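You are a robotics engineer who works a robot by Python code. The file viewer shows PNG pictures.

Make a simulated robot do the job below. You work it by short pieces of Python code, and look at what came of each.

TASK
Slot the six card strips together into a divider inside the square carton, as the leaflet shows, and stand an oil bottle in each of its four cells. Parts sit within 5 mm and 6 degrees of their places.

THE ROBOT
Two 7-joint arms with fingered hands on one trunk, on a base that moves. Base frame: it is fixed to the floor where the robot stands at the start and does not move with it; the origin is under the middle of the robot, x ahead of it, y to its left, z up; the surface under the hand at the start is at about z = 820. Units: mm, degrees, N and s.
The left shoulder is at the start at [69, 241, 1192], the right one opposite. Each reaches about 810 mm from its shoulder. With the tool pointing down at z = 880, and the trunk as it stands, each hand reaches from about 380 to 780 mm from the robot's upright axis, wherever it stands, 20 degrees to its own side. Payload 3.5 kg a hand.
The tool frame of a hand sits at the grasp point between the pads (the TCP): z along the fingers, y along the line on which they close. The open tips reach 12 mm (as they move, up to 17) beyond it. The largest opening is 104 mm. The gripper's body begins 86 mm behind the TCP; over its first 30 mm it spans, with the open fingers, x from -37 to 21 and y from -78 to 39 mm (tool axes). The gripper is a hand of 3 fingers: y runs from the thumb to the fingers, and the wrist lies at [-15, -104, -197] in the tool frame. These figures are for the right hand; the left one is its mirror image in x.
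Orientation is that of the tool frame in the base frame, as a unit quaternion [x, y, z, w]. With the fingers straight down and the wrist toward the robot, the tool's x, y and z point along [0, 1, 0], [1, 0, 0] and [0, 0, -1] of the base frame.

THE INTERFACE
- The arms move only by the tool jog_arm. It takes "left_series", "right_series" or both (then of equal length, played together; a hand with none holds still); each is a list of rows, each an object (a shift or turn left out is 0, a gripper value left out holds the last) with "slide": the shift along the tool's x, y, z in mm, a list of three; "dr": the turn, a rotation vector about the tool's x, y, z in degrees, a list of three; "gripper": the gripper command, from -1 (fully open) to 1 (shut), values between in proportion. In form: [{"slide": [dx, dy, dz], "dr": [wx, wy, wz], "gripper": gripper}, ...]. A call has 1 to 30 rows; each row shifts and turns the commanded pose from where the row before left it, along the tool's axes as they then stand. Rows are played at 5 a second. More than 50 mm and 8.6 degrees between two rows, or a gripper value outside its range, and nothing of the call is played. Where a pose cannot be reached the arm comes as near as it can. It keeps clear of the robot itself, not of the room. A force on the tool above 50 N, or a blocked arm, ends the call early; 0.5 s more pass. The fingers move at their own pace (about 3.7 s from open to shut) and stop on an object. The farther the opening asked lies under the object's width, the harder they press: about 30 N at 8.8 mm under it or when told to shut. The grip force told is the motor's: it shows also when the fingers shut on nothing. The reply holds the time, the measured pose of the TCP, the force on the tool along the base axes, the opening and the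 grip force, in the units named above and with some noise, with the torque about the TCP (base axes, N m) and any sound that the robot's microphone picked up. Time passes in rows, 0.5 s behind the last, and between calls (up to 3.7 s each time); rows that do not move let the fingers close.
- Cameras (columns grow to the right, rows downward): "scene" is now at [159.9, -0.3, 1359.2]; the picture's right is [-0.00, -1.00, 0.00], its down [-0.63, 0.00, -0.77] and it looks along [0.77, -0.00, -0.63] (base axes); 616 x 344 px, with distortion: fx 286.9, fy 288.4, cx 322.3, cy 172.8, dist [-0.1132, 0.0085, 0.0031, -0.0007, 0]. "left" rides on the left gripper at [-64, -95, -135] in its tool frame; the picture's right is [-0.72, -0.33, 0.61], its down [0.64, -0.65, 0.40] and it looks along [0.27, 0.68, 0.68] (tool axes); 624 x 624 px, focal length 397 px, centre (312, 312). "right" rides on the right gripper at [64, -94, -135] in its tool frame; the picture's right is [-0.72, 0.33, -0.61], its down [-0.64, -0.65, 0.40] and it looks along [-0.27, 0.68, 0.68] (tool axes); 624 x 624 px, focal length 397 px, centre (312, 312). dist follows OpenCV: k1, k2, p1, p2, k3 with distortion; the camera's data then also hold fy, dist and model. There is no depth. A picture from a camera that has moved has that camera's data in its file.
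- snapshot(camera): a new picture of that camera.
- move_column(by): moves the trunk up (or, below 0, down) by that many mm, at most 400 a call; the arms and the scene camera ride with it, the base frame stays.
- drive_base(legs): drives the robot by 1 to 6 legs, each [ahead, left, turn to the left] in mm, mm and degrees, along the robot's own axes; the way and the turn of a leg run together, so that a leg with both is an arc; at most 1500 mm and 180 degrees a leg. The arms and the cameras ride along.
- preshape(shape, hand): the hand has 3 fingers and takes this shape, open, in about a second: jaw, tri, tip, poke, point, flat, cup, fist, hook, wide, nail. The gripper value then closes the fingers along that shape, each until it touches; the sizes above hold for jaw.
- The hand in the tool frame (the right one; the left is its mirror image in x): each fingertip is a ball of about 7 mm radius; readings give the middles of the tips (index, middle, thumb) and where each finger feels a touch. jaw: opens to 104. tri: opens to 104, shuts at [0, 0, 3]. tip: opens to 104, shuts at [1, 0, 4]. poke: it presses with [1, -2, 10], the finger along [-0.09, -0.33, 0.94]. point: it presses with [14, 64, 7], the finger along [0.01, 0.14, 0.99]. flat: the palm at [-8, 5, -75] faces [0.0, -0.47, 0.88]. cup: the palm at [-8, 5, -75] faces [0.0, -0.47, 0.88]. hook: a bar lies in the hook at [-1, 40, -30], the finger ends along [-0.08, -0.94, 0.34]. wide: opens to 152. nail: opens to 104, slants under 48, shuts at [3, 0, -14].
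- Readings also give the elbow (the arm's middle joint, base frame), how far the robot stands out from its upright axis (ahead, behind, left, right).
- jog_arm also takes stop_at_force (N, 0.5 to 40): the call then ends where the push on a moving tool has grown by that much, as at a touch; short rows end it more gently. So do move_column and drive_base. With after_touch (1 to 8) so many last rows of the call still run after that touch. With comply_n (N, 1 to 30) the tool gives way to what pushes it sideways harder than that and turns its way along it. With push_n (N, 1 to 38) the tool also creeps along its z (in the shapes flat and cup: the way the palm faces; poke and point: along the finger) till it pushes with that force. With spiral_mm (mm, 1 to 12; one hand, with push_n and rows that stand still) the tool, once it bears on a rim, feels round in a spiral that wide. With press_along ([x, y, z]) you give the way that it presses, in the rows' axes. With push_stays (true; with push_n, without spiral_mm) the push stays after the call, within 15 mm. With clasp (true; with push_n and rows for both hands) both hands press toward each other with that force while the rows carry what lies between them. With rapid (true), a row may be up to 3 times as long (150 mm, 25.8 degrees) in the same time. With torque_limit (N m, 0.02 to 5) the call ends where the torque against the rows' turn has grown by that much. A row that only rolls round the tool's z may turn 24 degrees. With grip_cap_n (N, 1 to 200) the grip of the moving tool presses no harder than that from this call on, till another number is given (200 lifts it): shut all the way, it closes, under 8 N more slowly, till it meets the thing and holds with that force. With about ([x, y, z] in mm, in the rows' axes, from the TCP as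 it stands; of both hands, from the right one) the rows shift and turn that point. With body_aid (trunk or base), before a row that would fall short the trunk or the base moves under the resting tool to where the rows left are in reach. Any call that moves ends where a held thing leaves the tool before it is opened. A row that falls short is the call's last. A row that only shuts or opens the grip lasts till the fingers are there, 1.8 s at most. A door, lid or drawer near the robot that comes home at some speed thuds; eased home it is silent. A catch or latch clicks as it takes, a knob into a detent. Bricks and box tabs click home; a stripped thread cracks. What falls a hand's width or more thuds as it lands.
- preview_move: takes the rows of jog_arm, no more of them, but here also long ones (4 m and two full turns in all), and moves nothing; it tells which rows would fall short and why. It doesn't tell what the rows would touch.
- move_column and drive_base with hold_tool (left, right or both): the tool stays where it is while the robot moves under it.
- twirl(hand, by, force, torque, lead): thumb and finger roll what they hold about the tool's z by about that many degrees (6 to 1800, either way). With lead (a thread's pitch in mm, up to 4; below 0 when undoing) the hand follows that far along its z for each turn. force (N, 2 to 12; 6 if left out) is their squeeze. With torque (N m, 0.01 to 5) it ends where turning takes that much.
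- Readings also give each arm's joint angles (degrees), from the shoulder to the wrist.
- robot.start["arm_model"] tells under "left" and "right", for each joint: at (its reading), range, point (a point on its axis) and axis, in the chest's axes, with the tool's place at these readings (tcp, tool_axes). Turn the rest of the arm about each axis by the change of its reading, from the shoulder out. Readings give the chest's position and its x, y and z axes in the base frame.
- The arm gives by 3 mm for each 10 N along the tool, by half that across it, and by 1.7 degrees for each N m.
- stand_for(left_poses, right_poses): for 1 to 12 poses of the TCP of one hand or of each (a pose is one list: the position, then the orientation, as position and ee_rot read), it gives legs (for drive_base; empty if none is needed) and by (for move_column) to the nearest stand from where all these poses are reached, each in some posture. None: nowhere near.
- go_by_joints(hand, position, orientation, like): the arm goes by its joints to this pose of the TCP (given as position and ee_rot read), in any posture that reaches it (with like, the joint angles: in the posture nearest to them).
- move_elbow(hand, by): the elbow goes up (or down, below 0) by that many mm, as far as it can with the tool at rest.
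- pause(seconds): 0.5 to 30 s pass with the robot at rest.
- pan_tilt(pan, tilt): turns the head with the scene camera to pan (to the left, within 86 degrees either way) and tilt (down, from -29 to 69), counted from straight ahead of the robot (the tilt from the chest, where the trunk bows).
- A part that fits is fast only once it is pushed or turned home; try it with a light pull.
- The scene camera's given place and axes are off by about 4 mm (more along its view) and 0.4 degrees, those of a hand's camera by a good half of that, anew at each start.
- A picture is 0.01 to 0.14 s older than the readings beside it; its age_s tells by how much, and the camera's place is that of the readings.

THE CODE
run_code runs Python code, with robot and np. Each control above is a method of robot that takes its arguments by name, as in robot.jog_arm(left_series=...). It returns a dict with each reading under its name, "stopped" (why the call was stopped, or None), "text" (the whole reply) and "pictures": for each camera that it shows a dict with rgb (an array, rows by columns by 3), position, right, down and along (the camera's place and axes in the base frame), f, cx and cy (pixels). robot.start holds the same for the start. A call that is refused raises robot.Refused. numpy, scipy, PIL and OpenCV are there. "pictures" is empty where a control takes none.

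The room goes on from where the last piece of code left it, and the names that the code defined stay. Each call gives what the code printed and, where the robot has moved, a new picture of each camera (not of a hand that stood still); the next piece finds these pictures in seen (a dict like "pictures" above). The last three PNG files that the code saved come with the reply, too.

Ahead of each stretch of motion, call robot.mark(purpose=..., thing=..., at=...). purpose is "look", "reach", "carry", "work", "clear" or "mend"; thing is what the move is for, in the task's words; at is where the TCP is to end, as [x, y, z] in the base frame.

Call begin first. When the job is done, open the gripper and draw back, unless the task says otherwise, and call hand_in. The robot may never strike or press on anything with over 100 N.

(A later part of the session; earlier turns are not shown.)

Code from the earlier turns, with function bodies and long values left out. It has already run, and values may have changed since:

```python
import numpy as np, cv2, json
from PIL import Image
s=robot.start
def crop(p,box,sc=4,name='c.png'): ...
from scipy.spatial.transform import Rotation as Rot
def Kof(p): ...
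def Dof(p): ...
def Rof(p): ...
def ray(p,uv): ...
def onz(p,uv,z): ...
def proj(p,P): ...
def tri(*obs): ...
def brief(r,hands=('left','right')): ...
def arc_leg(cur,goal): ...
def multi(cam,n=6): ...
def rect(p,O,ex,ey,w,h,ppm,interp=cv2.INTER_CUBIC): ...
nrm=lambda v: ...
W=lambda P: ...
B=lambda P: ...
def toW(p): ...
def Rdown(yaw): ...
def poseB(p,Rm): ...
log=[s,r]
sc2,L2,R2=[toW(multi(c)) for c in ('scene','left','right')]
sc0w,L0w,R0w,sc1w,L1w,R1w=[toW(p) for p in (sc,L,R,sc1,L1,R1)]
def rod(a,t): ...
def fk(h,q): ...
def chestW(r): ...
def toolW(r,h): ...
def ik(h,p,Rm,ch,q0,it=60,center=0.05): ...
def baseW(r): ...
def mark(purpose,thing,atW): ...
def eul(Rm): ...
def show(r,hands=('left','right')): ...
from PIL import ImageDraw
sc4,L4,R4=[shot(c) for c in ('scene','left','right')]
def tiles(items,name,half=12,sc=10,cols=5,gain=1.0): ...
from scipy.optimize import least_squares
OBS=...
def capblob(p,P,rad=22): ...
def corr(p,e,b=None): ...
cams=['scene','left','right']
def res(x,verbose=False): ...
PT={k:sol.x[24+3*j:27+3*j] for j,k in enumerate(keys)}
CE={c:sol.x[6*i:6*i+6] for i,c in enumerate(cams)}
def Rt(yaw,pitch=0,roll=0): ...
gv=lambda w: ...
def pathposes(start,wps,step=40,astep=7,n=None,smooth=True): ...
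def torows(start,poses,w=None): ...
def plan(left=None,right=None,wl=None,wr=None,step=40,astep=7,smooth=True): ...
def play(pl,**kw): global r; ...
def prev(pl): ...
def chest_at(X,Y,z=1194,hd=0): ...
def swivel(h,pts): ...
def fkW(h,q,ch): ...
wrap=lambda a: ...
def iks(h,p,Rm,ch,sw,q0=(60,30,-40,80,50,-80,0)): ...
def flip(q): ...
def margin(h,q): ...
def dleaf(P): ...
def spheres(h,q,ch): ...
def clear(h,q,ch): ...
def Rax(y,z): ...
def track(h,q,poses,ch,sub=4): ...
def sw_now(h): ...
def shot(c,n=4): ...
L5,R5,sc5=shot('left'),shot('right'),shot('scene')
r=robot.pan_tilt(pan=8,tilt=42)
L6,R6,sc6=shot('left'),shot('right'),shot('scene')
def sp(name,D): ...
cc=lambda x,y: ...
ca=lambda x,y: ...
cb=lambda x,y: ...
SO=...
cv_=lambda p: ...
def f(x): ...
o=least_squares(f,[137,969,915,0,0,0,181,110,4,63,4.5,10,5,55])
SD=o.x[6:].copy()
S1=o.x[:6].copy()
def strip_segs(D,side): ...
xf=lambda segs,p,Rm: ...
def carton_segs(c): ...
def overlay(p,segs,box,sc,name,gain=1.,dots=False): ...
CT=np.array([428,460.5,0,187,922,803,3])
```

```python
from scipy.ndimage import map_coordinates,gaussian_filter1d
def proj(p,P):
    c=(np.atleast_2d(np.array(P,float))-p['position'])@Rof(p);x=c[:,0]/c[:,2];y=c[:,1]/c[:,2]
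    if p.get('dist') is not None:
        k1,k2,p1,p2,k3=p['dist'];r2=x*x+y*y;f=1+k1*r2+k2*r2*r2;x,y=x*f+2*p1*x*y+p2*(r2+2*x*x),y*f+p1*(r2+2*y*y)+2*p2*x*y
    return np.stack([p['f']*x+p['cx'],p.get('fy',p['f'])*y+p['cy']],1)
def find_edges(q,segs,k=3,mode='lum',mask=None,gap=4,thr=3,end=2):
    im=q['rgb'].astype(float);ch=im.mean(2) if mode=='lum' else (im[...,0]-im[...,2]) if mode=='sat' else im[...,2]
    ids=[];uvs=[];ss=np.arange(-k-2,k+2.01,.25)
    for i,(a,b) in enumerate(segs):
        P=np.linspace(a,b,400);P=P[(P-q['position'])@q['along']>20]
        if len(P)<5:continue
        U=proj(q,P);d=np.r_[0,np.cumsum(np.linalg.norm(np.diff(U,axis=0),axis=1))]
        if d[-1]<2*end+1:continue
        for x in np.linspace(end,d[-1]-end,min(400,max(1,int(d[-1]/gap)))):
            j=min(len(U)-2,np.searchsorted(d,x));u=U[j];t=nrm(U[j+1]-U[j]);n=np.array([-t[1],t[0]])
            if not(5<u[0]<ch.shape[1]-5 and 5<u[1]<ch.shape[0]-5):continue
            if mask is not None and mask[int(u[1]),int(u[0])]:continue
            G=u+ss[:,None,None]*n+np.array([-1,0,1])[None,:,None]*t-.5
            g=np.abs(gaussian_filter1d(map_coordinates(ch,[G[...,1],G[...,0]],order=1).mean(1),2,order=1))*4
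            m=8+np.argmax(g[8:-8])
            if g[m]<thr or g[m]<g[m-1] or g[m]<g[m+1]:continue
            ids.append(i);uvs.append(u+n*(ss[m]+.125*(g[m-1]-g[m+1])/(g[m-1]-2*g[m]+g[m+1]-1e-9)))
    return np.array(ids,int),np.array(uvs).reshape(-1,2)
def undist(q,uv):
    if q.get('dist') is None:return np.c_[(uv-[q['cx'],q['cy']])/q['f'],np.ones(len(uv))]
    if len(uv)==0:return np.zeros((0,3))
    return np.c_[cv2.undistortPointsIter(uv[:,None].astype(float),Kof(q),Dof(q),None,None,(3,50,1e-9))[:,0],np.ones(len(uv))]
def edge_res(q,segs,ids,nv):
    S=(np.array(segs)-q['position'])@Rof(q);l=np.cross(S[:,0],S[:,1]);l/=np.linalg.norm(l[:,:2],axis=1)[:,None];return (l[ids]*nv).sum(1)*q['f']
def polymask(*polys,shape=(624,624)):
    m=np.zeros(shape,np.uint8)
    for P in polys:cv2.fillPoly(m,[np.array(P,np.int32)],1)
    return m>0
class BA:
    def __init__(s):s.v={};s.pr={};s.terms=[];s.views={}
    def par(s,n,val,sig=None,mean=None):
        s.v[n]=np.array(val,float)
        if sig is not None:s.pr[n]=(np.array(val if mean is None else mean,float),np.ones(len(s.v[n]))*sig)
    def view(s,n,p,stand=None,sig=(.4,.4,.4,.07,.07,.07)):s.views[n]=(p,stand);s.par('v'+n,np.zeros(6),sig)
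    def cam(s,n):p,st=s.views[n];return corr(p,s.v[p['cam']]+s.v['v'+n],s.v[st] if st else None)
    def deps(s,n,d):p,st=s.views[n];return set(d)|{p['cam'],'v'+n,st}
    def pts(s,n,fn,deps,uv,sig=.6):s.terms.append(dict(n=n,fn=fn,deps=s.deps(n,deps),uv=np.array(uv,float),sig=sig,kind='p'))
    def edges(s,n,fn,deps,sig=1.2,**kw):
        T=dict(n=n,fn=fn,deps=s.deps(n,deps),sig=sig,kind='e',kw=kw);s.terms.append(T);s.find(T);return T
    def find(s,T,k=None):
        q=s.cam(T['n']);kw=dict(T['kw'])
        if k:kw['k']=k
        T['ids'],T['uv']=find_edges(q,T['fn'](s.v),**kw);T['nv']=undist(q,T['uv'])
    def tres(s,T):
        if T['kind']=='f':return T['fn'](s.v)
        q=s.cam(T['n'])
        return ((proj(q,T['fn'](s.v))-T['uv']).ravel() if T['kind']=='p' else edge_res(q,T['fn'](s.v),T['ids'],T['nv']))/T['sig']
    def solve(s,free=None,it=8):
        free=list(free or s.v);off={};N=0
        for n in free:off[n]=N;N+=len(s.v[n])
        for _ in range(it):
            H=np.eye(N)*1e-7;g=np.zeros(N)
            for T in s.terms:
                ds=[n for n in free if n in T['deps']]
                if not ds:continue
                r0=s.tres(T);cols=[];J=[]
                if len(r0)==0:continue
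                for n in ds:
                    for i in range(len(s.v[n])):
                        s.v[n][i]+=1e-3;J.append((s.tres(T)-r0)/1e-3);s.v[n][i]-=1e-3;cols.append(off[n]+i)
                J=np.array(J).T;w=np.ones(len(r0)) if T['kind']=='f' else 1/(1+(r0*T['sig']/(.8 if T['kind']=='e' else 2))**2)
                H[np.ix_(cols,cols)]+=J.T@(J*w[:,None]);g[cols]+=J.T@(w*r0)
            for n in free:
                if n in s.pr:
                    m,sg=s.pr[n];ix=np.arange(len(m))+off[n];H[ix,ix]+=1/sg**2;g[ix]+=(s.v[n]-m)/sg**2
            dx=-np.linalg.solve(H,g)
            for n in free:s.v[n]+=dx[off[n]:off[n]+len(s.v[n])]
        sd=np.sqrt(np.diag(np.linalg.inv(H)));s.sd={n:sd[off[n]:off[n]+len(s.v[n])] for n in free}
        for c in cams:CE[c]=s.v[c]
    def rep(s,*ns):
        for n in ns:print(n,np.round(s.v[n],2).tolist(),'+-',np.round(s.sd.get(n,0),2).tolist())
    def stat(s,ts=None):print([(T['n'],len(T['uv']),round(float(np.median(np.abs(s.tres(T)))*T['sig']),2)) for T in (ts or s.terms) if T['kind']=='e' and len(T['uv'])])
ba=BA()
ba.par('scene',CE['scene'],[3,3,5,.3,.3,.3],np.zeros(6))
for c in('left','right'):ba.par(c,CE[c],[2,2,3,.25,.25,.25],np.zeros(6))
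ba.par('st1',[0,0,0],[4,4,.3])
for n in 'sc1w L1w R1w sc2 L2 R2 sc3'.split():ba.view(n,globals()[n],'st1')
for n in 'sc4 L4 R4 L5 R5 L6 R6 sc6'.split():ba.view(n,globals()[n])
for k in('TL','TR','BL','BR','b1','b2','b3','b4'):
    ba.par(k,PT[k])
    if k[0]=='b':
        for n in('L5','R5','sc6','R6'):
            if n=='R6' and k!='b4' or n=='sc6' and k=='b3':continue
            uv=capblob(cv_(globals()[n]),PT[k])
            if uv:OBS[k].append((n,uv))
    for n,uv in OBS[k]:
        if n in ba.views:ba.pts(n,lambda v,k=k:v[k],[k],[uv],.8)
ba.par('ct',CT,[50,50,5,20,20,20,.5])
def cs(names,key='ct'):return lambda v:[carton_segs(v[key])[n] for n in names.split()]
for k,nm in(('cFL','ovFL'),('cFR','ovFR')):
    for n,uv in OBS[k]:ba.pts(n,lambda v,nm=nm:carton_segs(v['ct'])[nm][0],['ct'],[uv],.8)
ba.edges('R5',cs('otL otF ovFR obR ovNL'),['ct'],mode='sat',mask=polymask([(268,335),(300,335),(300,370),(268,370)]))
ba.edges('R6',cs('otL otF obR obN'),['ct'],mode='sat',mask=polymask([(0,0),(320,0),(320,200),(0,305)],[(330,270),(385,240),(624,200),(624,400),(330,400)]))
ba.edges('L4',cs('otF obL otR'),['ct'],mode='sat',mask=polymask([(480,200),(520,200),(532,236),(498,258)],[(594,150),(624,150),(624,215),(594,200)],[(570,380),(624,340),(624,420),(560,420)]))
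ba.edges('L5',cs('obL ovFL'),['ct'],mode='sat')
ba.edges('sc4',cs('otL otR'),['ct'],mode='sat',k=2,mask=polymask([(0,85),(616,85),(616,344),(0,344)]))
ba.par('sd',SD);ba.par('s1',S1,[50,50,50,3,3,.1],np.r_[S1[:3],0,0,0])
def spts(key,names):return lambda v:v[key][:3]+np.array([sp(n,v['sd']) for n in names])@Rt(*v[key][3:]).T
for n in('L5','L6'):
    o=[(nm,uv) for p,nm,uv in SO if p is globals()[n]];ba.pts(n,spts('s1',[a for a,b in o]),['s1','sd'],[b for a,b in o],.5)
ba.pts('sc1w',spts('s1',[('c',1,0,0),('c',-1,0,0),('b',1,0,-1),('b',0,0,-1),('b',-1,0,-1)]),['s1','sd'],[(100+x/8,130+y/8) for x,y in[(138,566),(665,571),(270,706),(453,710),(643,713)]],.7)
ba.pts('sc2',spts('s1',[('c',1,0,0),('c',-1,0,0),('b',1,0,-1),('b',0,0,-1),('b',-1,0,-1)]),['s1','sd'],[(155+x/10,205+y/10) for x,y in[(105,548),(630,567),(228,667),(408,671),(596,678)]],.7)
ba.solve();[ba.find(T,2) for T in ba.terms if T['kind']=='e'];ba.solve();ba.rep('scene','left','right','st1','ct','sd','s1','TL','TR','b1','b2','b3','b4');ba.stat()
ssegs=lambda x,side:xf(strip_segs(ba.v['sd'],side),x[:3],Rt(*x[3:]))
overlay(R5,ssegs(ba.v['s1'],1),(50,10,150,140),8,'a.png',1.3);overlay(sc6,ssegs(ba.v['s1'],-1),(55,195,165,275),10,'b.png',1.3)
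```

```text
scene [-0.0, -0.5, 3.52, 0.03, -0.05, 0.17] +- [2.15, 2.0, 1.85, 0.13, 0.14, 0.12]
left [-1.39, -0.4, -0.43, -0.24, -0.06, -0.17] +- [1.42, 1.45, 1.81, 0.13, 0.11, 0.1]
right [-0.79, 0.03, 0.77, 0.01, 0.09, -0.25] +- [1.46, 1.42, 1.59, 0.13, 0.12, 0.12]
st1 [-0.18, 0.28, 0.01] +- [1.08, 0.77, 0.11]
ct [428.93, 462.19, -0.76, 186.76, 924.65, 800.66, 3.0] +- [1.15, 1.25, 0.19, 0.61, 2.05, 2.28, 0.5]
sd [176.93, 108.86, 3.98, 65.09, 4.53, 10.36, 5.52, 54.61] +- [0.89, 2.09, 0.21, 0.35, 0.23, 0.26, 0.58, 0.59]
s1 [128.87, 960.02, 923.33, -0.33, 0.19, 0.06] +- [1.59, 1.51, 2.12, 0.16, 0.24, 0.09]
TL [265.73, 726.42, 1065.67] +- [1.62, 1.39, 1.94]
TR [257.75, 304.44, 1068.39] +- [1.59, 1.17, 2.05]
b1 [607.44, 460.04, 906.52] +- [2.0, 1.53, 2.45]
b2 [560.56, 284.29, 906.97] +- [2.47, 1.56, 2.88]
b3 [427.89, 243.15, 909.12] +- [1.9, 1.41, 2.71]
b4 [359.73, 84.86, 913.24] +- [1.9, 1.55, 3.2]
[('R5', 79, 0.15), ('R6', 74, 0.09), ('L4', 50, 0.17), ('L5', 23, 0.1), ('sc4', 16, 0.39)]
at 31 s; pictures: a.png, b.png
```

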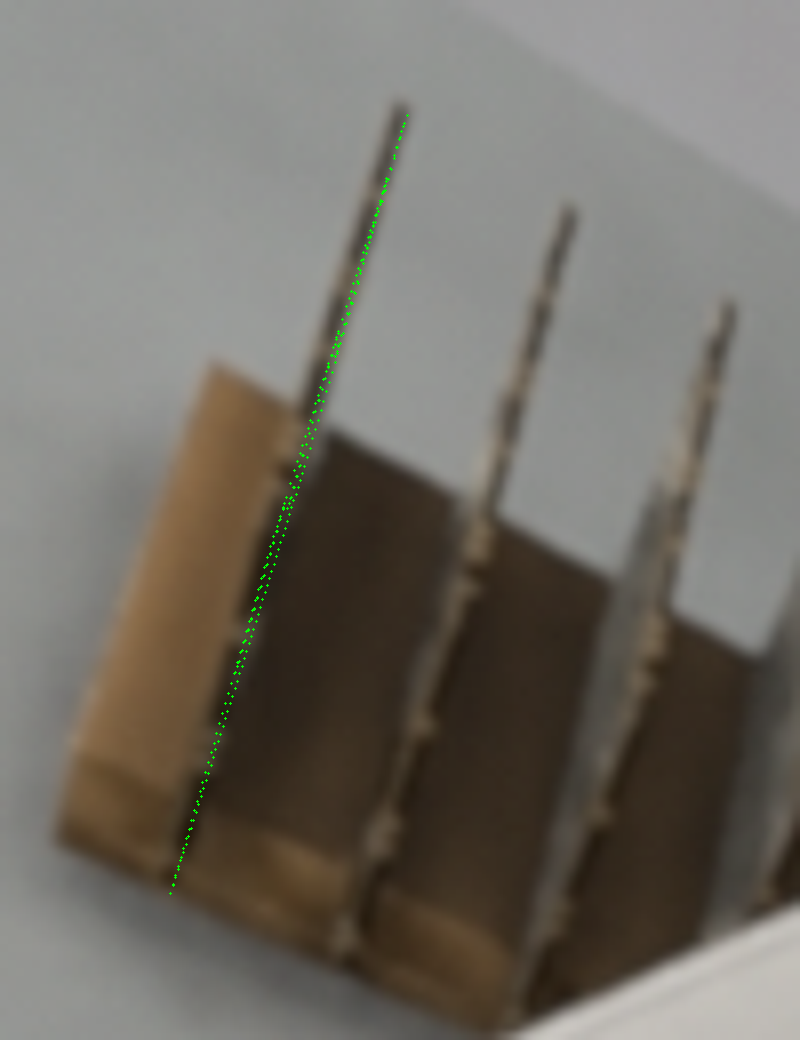

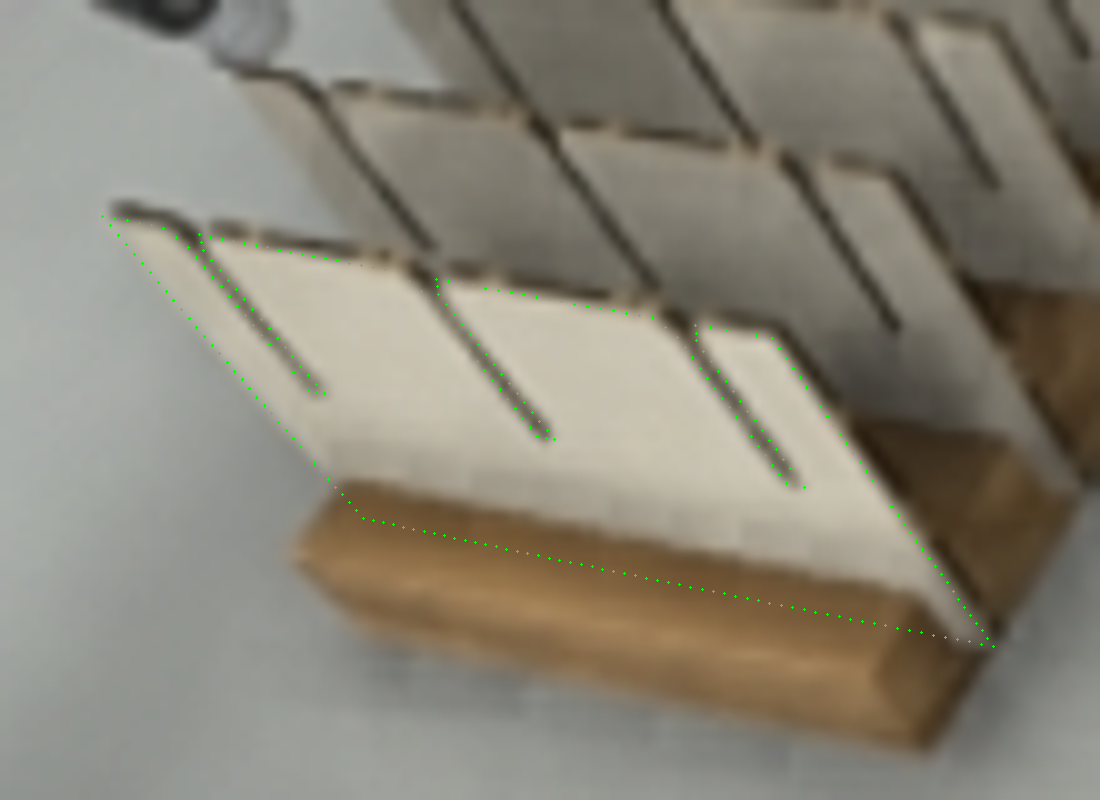

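```python
def toolplane(p,tool,x0=0,y=(-90,70),z=(-110,30),ppm=5,gain=1.5):
    P,Rm=tool;q=dict(cv_(p));q['cx']-=.5;q['cy']-=.5
    im=rect(q,P+Rm@[x0,y[0],z[0]],Rm[:,1],Rm[:,2],y[1]-y[0],z[1]-z[0],ppm);im=Image.fromarray(np.clip(im*gain,0,255).astype(np.uint8));d=ImageDraw.Draw(im)
    for a in range(y[0],y[1],10):
        d.text(((a-y[0])*ppm,0),str(a),fill='yellow')
        for b in range(z[0],z[1],10):u,v=(a-y[0])*ppm,(b-z[0])*ppm;d.ellipse([u-1.5,v-1.5,u+1.5,v+1.5],fill='red' if a==0 or b==0 else 'lime');d.text((0,v),str(b),fill='yellow')
    return np.array(im)
Image.fromarray(np.hstack([toolplane(sc6,L6['tool']),toolplane(L6,L6['tool'])])).save('a.png')
crop(sc6,(0,110,120,215),9,'b.png');crop(sc6,(470,70,616,200),8,'c.png')
```

```text
at 31 s; pictures: a.png, b.png, c.png
```

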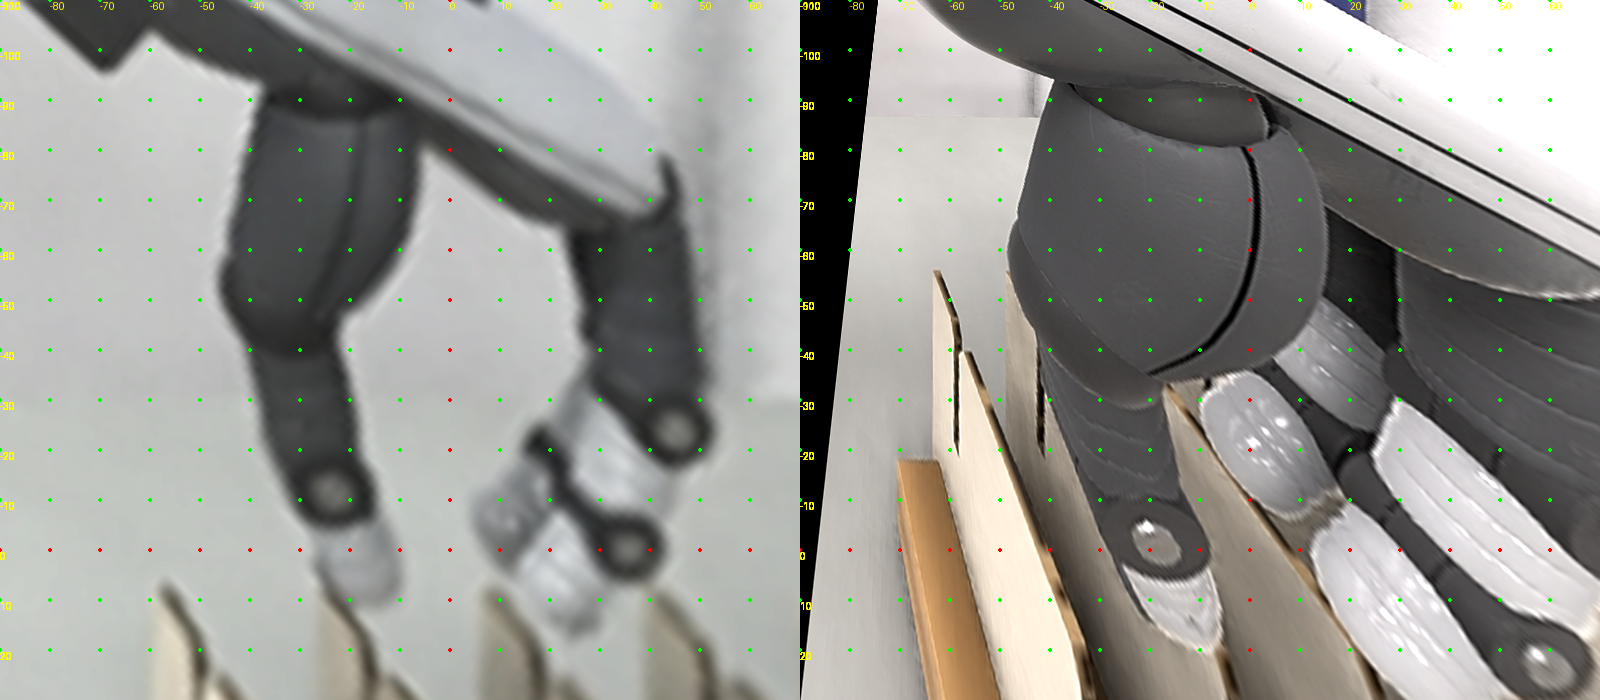

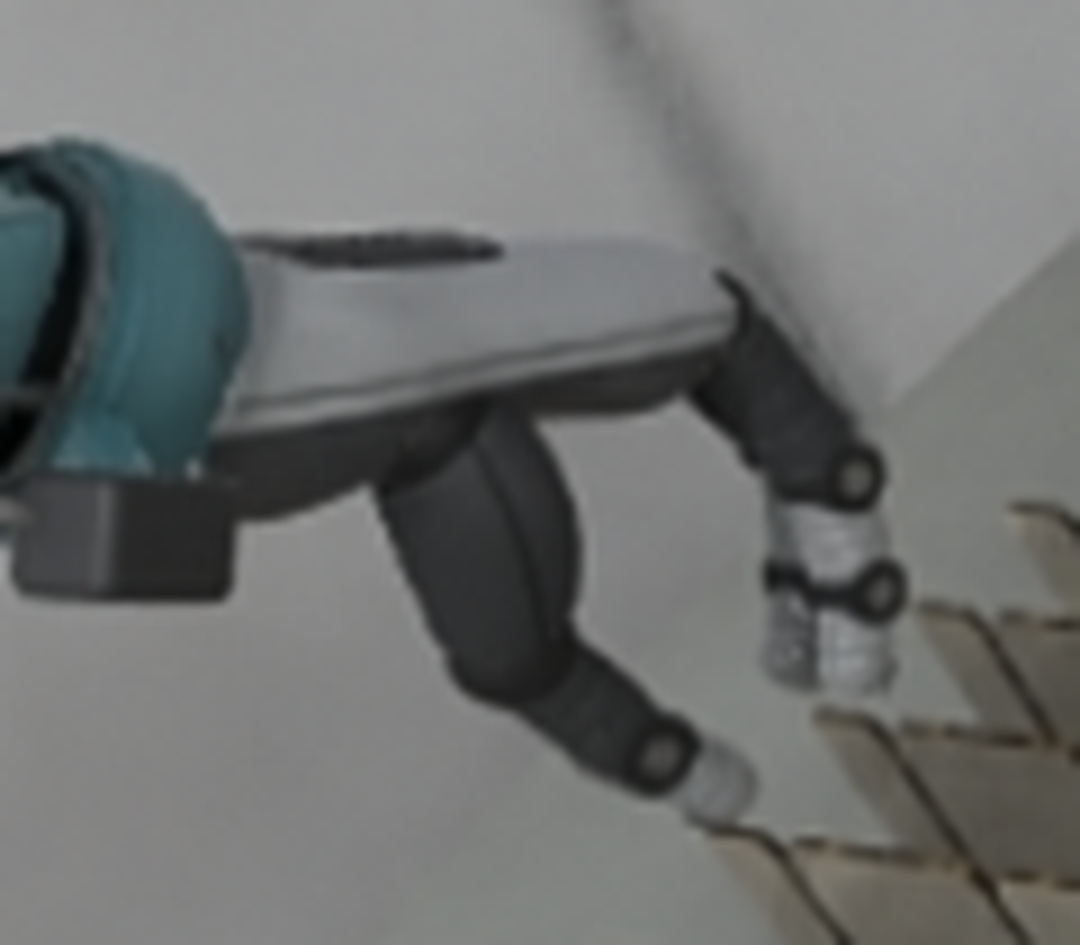

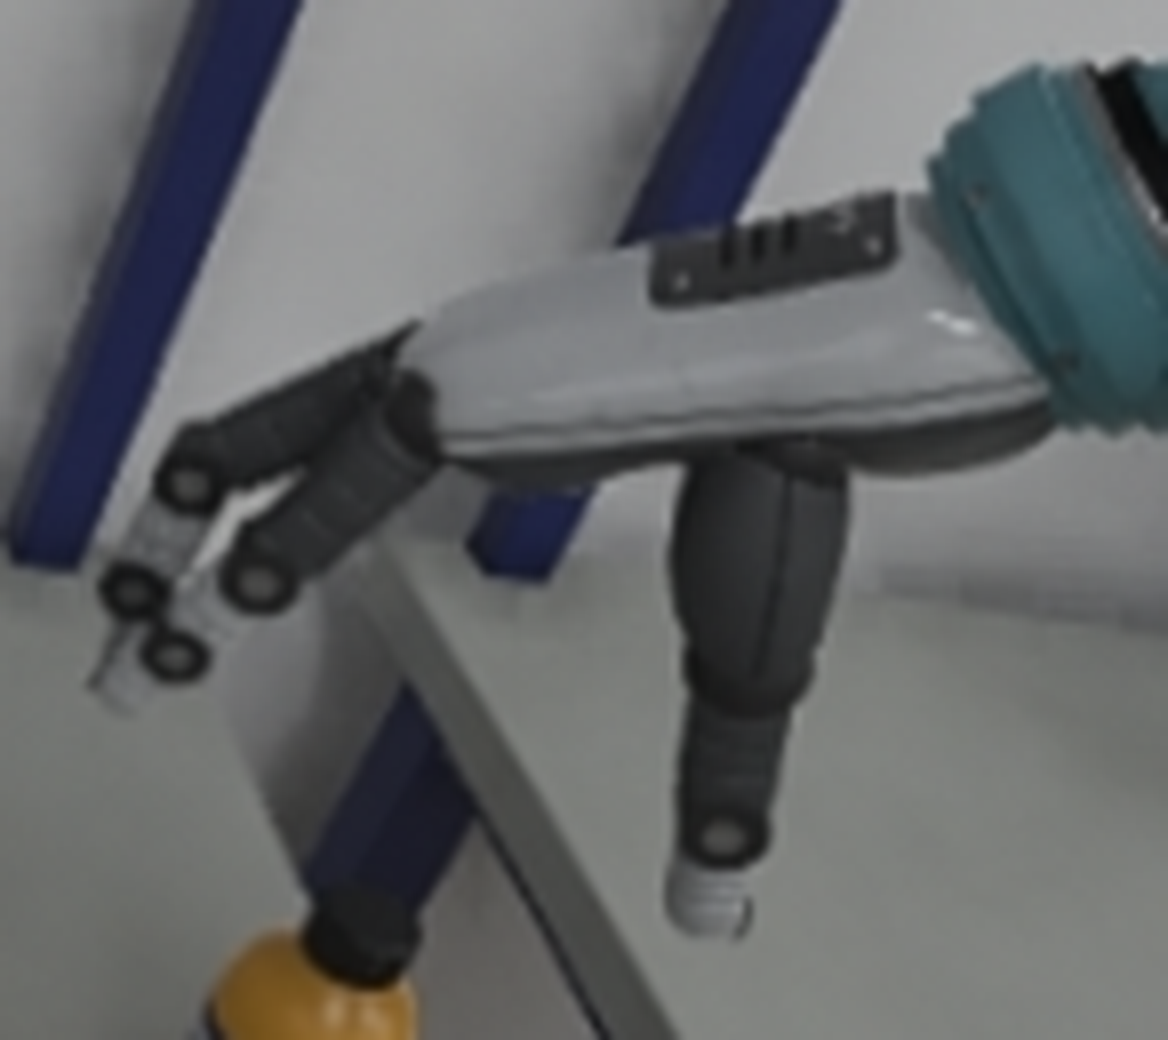

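```python
mark("reach","first card strip",[129.3,926.5,919])
play(plan(left=[([129.3,926.5,955],Rt(-.3)),([129.3,926.5,919],Rt(-.3))],step=14))
L7=shot('left');sc7=shot('scene')
overlay(L7,ssegs(ba.v['s1'],-1),(220,240,560,560),4,'a.png');Image.fromarray(toolplane(sc7,L7['tool'])).save('b.png')
```

```text
t 33.0 stopped None base [-301.3  452.5   -0.3] chest [-247.3  451.7 1194.4] bow 7.9
  left [130.1 926.4 918.6] ypr [-0.5  0.1  0.1] F [-1.   0.3  0.4] T [-8.5  5.2 20. ] w 20.0 gf 0.1 q [-3.3, 52.3, 27.0, 114.4, 56.1, -77.4, 3.9] elb [-235.1  940.2 1014.5]
   left joints allow a turn about the tool's z of [180.0, -70.0]
at 33 s; pictures: scene, left, a.png, b.png
```

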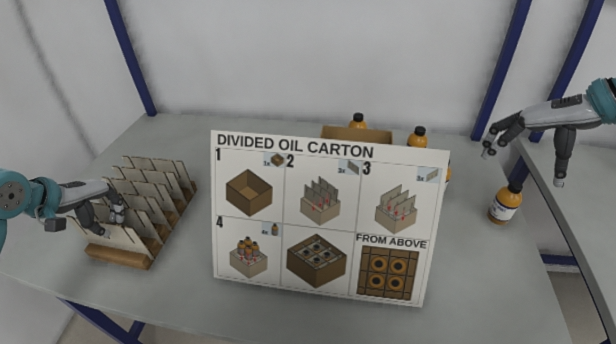

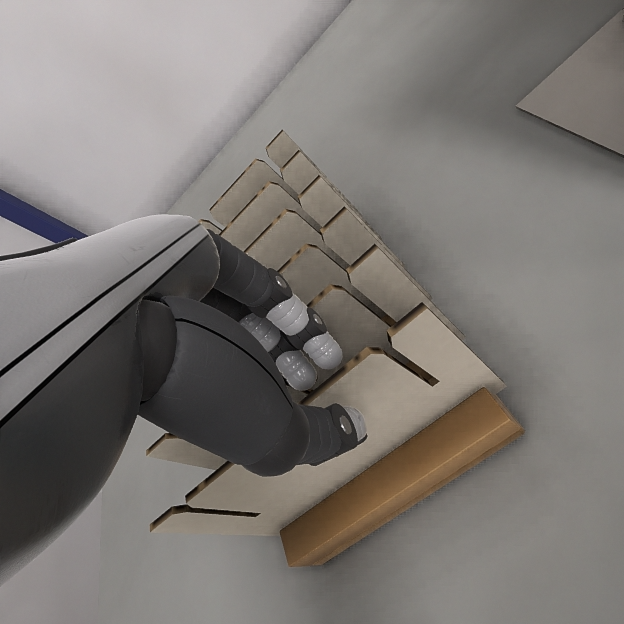

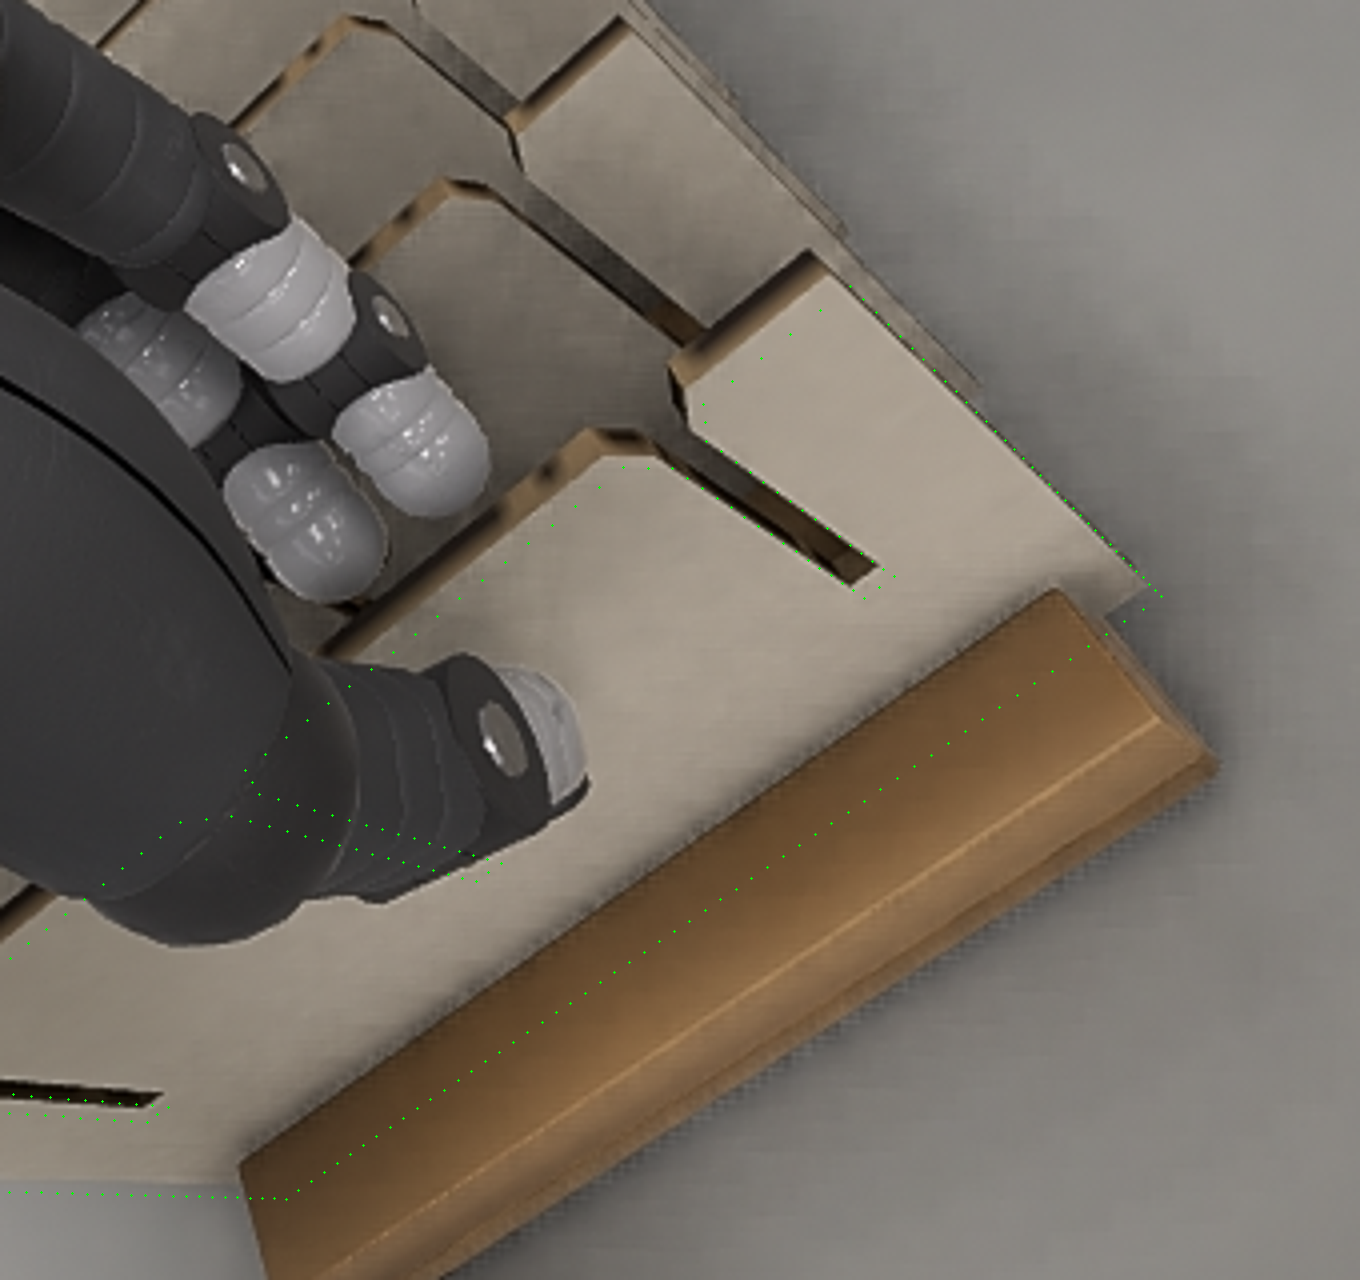

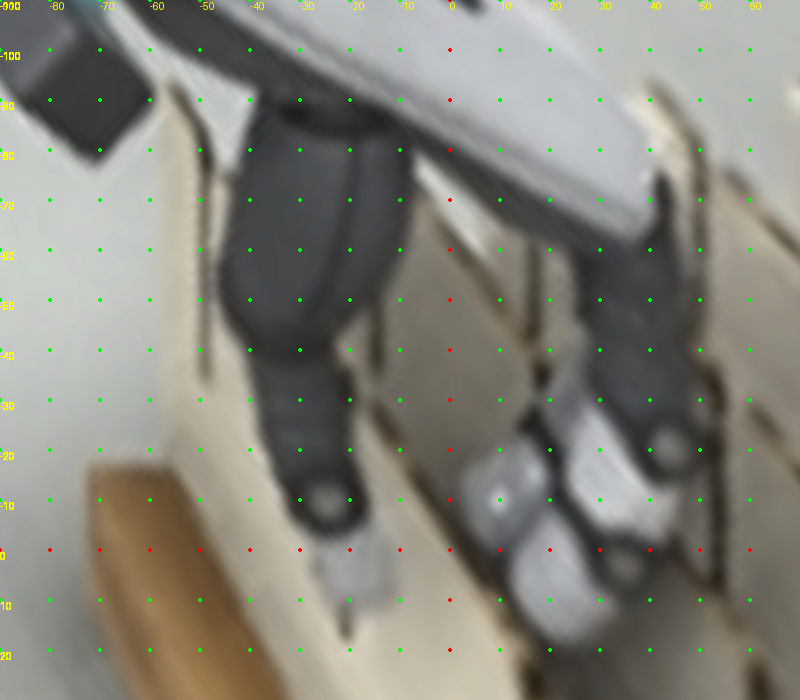

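```python
ba.view('L7',L7)
c7=lambda x,y:(220+x/4,240+y/4)
o=[(('c',-1,0,-1),c7(832,273)),(('c',-1,0,1),c7(806,247)),(('m',-1,-1,-1),c7(686,391)),(('h',-1,-1,-1),c7(690,429)),(('m',-1,1,-1),c7(604,456)),(('h',-1,1,-1),c7(657,456)),(('b',-1,-1,-1),c7(881,564)),(('b',-1,1,-1),c7(850,587)),(('c',-1,1,-1),c7(1149,586)),(('b',1,-1,-1),c7(164,1093)),(('b',1,1,-1),c7(145,1107))]
ba.pts('L7',spts('s1',[a for a,b in o]),['s1','sd'],[b for a,b in o],.5)
ba.solve();ba.rep('left','sd','s1','vL5','vL6','vL7')
def sfn(key,side,idx=None):
    def fn(v):
        S=xf(strip_segs(v['sd'],side),v[key][:3],Rt(*v[key][3:]));return S if idx is None else S[idx]
    return fn
HANDL=[(0,250),(150,205),(215,215),(300,280),(350,345),(335,385),(375,405),(375,450),(270,485),(135,420),(100,490),(0,600)]
ba.edges('L7',sfn('s1',-1),['s1','sd'],mode='blue',k=2,mask=polymask(HANDL,[(272,528),(485,380),(492,400),(530,430),(300,580)]))
ba.edges('L6',sfn('s1',-1),['s1','sd'],mode='blue',k=2,mask=polymask([(365,534),(549,417),(556,428),(585,460),(385,575)]))
ba.solve();ba.rep('left','right','scene','sd','s1','ct','vL5','vL6','vL7');ba.stat()
for p in (L4,L5,L6,L7):print((p['position']-p['tool'][0])@p['tool'][1],np.round(p['along']@p['tool'][1],4).tolist())
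print([np.round(W(robot.snapshot(camera='left')['pictures']['left']['position']),2).tolist() for i in range(3)]);print(robot.snapshot(camera='left')['text'])
overlay(L7,ssegs(ba.v['s1'],-1),(140,280,540,560),4,'a.png')
```

```text
left [-0.47, 0.21, -1.13, -0.13, -0.21, -0.16] +- [1.39, 1.42, 1.79, 0.12, 0.1, 0.1]
sd [176.5, 110.44, 4.07, 64.9, 4.52, 10.51, 5.79, 55.25] +- [0.7, 1.26, 0.17, 0.26, 0.16, 0.2, 0.27, 0.41]
s1 [129.16, 959.9, 924.26, -0.36, -0.25, 0.06] +- [1.56, 1.44, 1.89, 0.15, 0.2, 0.08]
vL5 [-0.19, 0.0, 0.11, -0.02, -0.06, -0.03] +- [0.37, 0.38, 0.38, 0.05, 0.05, 0.06]
vL6 [-0.34, -0.37, 0.42, 0.1, -0.01, -0.06] +- [0.32, 0.31, 0.34, 0.06, 0.06, 0.06]
vL7 [0.47, 0.3, -0.49, -0.05, 0.01, 0.04] +- [0.34, 0.33, 0.35, 0.06, 0.06, 0.06]
left [-0.41, 0.22, -1.17, -0.13, -0.22, -0.16] +- [1.39, 1.42, 1.79, 0.12, 0.1, 0.1]
right [-0.47, -0.11, 0.41, 0.03, 0.12, -0.24] +- [1.45, 1.42, 1.58, 0.13, 0.12, 0.12]
scene [-0.1, -0.72, 3.5, 0.07, -0.04, 0.17] +- [2.14, 1.99, 1.85, 0.13, 0.14, 0.11]
sd [176.56, 110.02, 4.02, 64.9, 4.49, 10.52, 5.92, 55.24] +- [0.68, 1.0, 0.16, 0.25, 0.11, 0.19, 0.24, 0.36]
s1 [129.18, 959.93, 924.3, -0.36, -0.16, 0.05] +- [1.55, 1.43, 1.86, 0.15, 0.16, 0.08]
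ct [429.32, 462.27, -0.8, 186.78, 925.45, 801.37, 3.0] +- [1.14, 1.23, 0.19, 0.61, 2.01, 2.23, 0.5]
vL5 [-0.2, -0.0, 0.1, -0.03, -0.06, -0.03] +- [0.37, 0.38, 0.38, 0.05, 0.05, 0.06]
vL6 [-0.34, -0.37, 0.49, 0.1, -0.01, -0.06] +- [0.32, 0.3, 0.32, 0.06, 0.06, 0.05]
vL7 [0.46, 0.31, -0.54, -0.05, 0.0, 0.04] +- [0.34, 0.32, 0.34, 0.06, 0.06, 0.05]
[('R5', 79, 0.17), ('R6', 74, 0.09), ('L4', 50, 0.17), ('L5', 23, 0.1), ('sc4', 16, 0.39), ('L7', 170, 0.1), ('L6', 151, 0.13)]
Traceback (most recent call last):
  File "code23", line 15, in <module>
    for p in (L4,L5,L6,L7):print((p['position']-p['tool'][0])@p['tool'][1],np.round(p['along']@p['tool'][1],4).tolist())
                                                ~^^^^^^^^
KeyError: 'tool'
at 33 s; pictures: none, as the robot has not moved
```

```python
for p in (L5,L6,L7):print((p['position']-p['tool'][0])@p['tool'][1],np.round(p['along']@p['tool'][1],4).tolist())
for i in range(3):
    z=robot.snapshot(camera='left');print(z['pictures']['left']['position'],z['pictures']['left']['along'].tolist())
print(z['text'][:300])
def grip(h,w,n=1,**kw):
    global r
    r=robot.jog_arm(**{h+'_series':[{'gripper':gv(w)}]*n},**kw);show(r,[h]);print('  tips',r[h+'_fingertips'])
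grip('left',0,grip_cap_n=15)
L8=shot('left')
```

```text
[ -63.6  -92.7 -134.6] [0.2661, 0.6828, 0.6803]
[ -63.4  -94.5 -135.8] [0.2667, 0.6844, 0.6785]
[ -63.2  -92.9 -135.6] [0.2667, 0.6845, 0.6784]
[1638.6  542.5 1054.2] [0.5829, -0.4467, -0.6787]
[1638.6  542.5 1054.2] [0.5829, -0.4467, -0.6787]
[1638.6  542.5 1054.2] [0.5829, -0.4467, -0.6787]
taken
t 34.4 stopped None base [-301.2  452.5   -0.3] chest [-247.3  451.7 1194.4] bow 7.9
  left [130.2 926.2 918.8] ypr [-0.5  0.1  0.1] F [ 0.1 -0.1 -0.3] T [-8.5  5.2  0. ] w 0.1 gf 15.3 q [-3.3, 52.3, 27.0, 114.5, 56.1, -77.4, 4.0] elb [-235.   937.7 1014.1]
   left_mean force [0.06, -0.04, -0.1]
   left_touch [[-5.6, 3.4, 3.4], [10.9, 3.5, 4.3], [0.3, -1.6, 2.8]]
   right_mean force [0.18, -0.23, 0.2]
   left joints allow a turn about the tool's z of [180.0, -70.0]
  tips [[-6.2, 7.6, 4.1], [10.5, 7.9, 3.5], [0.4, -6.1, 3.4]]
at 34 s; pictures: scene, left
```

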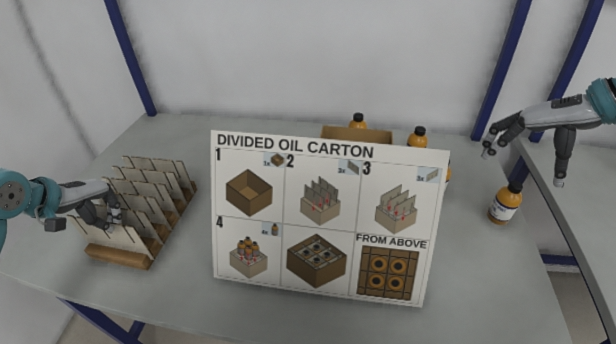

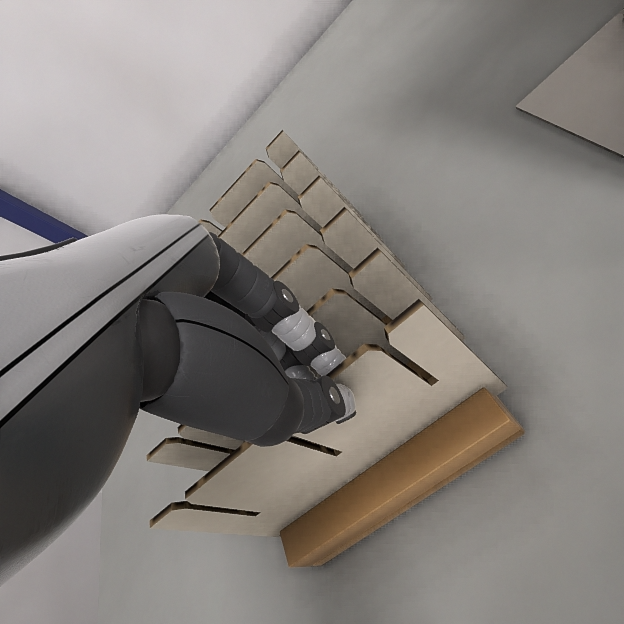

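```python
p,Rm=toolW(r,'left')
mark("carry","first card strip",[397,462,915])
ps=[(p+[0,0,z],Rm) for z in (4,12,24,40,62)];ps+=pathposes(ps[-1],[([130,900,1060],Rt(-8)),([160,800,1140],Rt(-90))],step=32,astep=7)
pl={'left_series':torows((p,Rm),ps)};prev(pl)
play(pl);print(r['left_fingertips'],sw_now('left'))
L9=shot('left');sc9=shot('scene')
```

```text
every row is in reach
left fingertips at the last pose, as now bent (base frame): [[1638.0, 406.0, 1135.0], [1647.0, 392.0, 1136.0], [1653.0, 409.0, 1136.0]]
t 39.1 stopped None base [-301.3  452.5   -0.3] chest [-247.6  451.8 1194.9] bow 7.9
  left [ 157.5  800.6 1140.1] ypr [-90.1  -0.3   0. ] F [-0.2 -0.1 -0.6] T [ 5.2  8.5 20. ] w 0.1 gf 15.2 q [84.3, 57.3, -38.0, 81.4, 112.5, -111.6, -54.9] elb [ -48.5  938.6 1170.7]
   left_touch [[-6.9, 3.0, 3.8], [10.3, 2.3, 3.3], [-1.4, -0.7, 3.2]]
   left joints allow a turn about the tool's z of [70.0, -240.0]
[[-7.2, 7.0, 4.3], [10.1, 8.3, 3.6], [-0.8, -5.8, 1.9]] 52.4
at 39 s; pictures: scene, left
```

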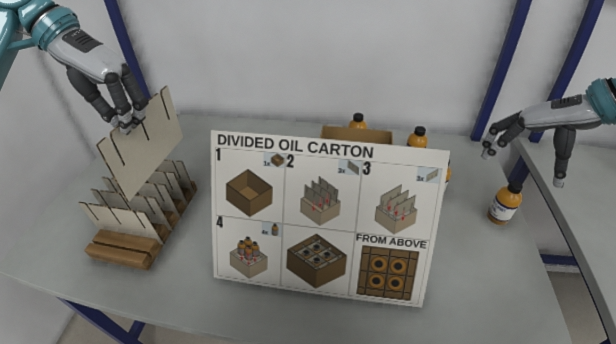

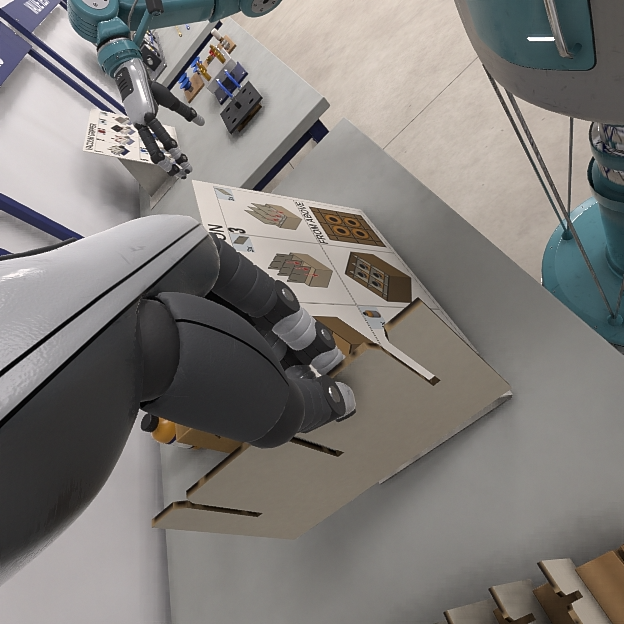

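```python
def circle(c,rad,n=24):
    P=[np.array(c)+rad*np.array([np.cos(a),np.sin(a),0]) for a in np.linspace(0,2*np.pi,n+1)];return list(zip(P[:-1],P[1:]))
b=baseW(r);segs=[(np.array([b[0],b[1],0]),np.array([b[0],b[1],1000]))]+circle([b[0],b[1],250],240)+circle([b[0],b[1],800],100)
overlay(L9,segs,(430,0,624,370),4,'a.png',1.1)
q=cv_(L9)
for uv in[(567,236),(615,316)]:print([onz(q,uv,z)-[b[0],b[1],0] for z in(200,250,300)])
def ony(p,uv,y):o,d=ray(p,uv);return o+d*(y-o[1])/d[1]
def onx(p,uv,x):o,d=ray(p,uv);return o+d*(x-o[0])/d[0]
for uv in[(484,66),(507,94),(456,0),(470,40),(540,113),(600,122),(571,120)]:print(uv,[ony(q,uv,b[1]+y)-[b[0],b[1],0] for y in(-50,0,50)])
```

```text
[array([  59.1, -211.7,  200. ]), array([  74.9, -181.2,  250. ]), array([  90.6, -150.7,  300. ])]
[array([144.2,  37.2, 200. ]), array([156. ,  56.1, 250. ]), array([167.8,  75. , 300. ])]
(484, 66) [array([171.9, -50. , 918. ]), array([194.8,   0. , 954.2]), array([217.7,  50. , 990.5])]
(507, 94) [array([157.3, -50. , 856. ]), array([181.6,   0. , 898.5]), array([206.,  50., 941.])]
(456, 0) [array([ 174.1,  -50. , 1012.1]), array([ 196.7,    0. , 1038.8]), array([ 219.4,   50. , 1065.6])]
(470, 40) [array([176., -50., 961.]), array([198.5,   0. , 992.9]), array([ 220.9,   50. , 1024.8])]
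(540, 113) [array([123. , -50. , 784.6]), array([150.8,   0. , 834.3]), array([178.6,  50. , 884. ])]
(600, 122) [array([ 39.4, -50. , 678. ]), array([ 75.7,   0. , 738.5]), array([111.9,  50. , 799. ])]
(571, 120) [array([ 82.3, -50. , 727.5]), array([114.2,   0. , 783. ]), array([146.2,  50. , 838.5])]
at 39 s; pictures: a.png
```

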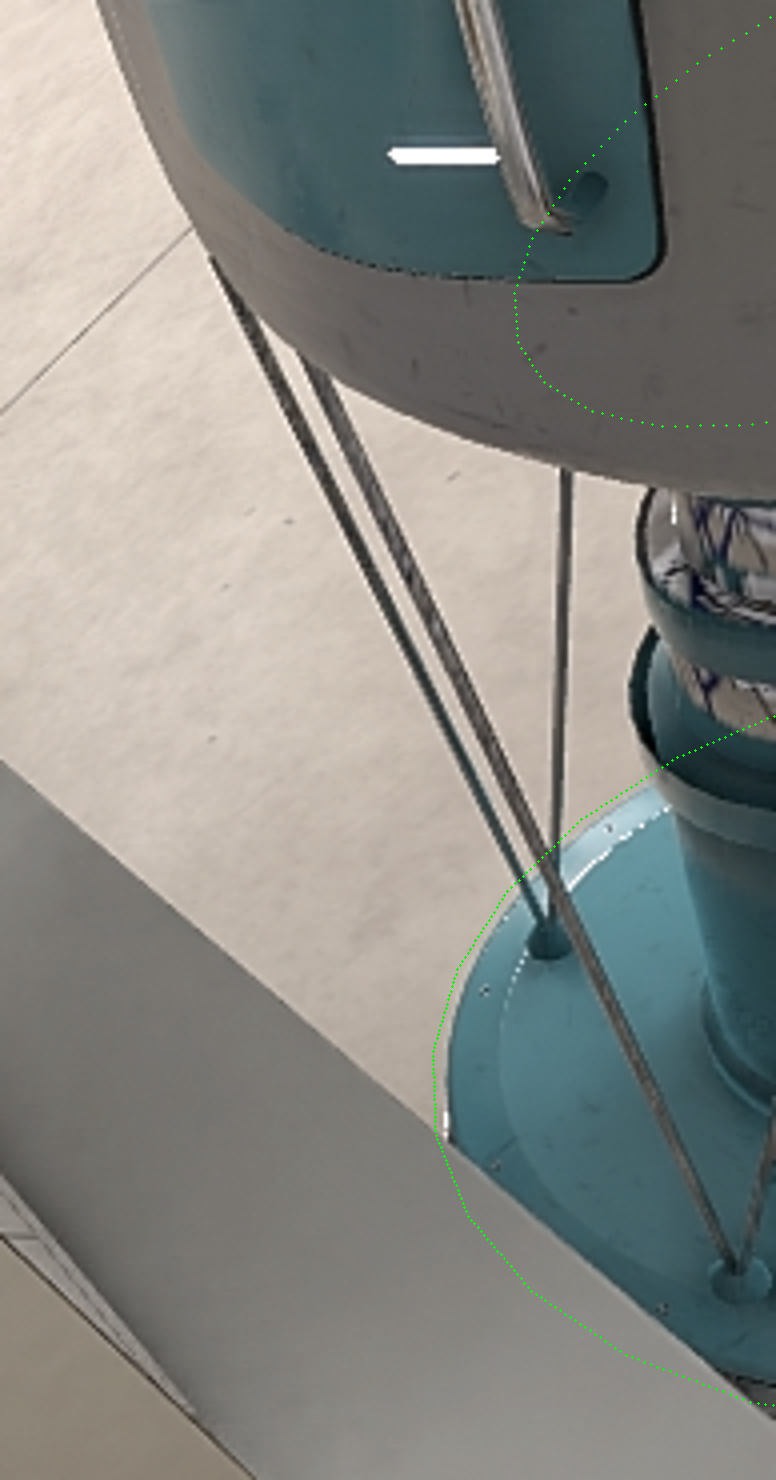

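```python
print('table edge',[onz(cv_(L9),uv,801.5) for uv in[(345,119),(430,190),(541,284),(622,351)]])
for p in (L5,L6,L7,L8,L9,R5,R6):print(np.round((p['position']-p['tool'][0])@p['tool'][1],2).tolist(),np.round(Rot.from_matrix(p['tool'][1].T@Rof(p)).as_euler('xyz',degrees=True),2).tolist())
def meancam(ps):
    return np.mean([(p['position']-p['tool'][0])@p['tool'][1] for p in ps],0),Rot.from_matrix([p['tool'][1].T@Rof(p) for p in ps]).mean().as_matrix()
L0w['tool']=toolW(s,'left');R0w['tool']=toolW(s,'right');L1w['tool']=toolW(log[1],'left');R1w['tool']=toolW(log[1],'right');L2['tool']=toolW(log[2],'left');R2['tool']=toolW(log[2],'right')
for p in (L0w,L1w,L2,R0w,R1w,R2):print(np.round((p['position']-p['tool'][0])@p['tool'][1],2).tolist())
HC={'left':meancam([L0w,L2,L5,L6,L7,L8,L9]),'right':meancam([R0w,R2,R5,R6])}
def intool(p):
    q=dict(p);q['position']=HC[p['cam']][0];q['right'],q['down'],q['along']=HC[p['cam']][1].T;return q
EX=lambda x:Rot.from_euler('xyz',x,degrees=True).as_matrix()
HANDL2=[(0,250),(150,205),(215,215),(305,285),(352,355),(350,380),(362,395),(360,425),(290,450),(255,455),(135,420),(100,490),(0,600)]
def fit_edges(q,fn,x0,ks=(8,4,2),free=None,prior=None,**kw):
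    x=np.array(x0,float)
    for k in ks:
        ids,uv=find_edges(q,fn(x),k=k,**kw);nv=undist(q,uv)
        o=least_squares(lambda y:np.r_[edge_res(q,fn(y),ids,nv),(y-np.array(x0))/(prior if prior is not None else 1e3)],x,loss='cauchy',f_scale=max(.4,k/5));x=o.x
    print('fit',np.round(x,2).tolist(),'n',len(ids),'med',round(float(np.median(np.abs(o.fun))),2));return x
hfn=lambda x:xf(strip_segs(ba.v['sd'],-1),x[:3],EX(x[3:]))
RACKM=[(272,528),(485,380),(492,400),(530,430),(300,580)]
x7=fit_edges(cv_(intool(L7)),hfn,[33.5,-1,-5.5,0,0,0],ks=(3,2,2),mode='blue',mask=polymask(HANDL,RACKM))
x8=fit_edges(cv_(intool(L8)),hfn,x7+[0,2,0,1,0,0],ks=(3,2,2),mode='blue',mask=polymask(HANDL2,RACKM))
x9=fit_edges(cv_(intool(L9)),hfn,x8+[0,0,0,1.5,0,0],ks=(4,3,2),mode='blue',mask=polymask(HANDL2),thr=2)
overlay(intool(L9),hfn(x9),(140,280,540,560),4,'a.png')
```

```text
table edge [array([  8.7,  19.6, 801.5]), array([  7.4, 384.4, 801.5]), array([  7.5, 637.5, 801.5]), array([  6.5, 749.4, 801.5])]
[-63.61, -92.71, -134.57] [30.71, -37.7, -155.46]
[-63.42, -94.5, -135.8] [30.7, -37.9, -155.32]
[-63.19, -92.94, -135.63] [30.87, -37.77, -155.59]
[-63.05, -92.97, -135.53] [30.89, -37.77, -155.58]
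[-60.96, -94.92, -135.84] [30.71, -37.76, -155.63]
[62.83, -94.92, -136.23] [30.97, 37.87, 155.65]
[63.12, -94.11, -136.71] [30.82, 37.84, 155.68]
[-63.6, -94.0, -135.0]
[-64.13, -92.85, -135.37]
[-65.51, -94.01, -136.18]
[64.1, -94.7, -136.9]
[64.59, -93.48, -136.73]
[64.14, -94.33, -135.68]
fit [33.86, -1.24, -5.56, -0.18, -0.11, -0.15] n 170 med 0.06
fit [34.07, 0.9, -5.51, 1.48, -0.17, -0.17] n 186 med 0.06
fit [33.38, 0.83, -6.37, 2.63, -0.99, -0.1] n 251 med 0.25
at 39 s; pictures: a.png
```

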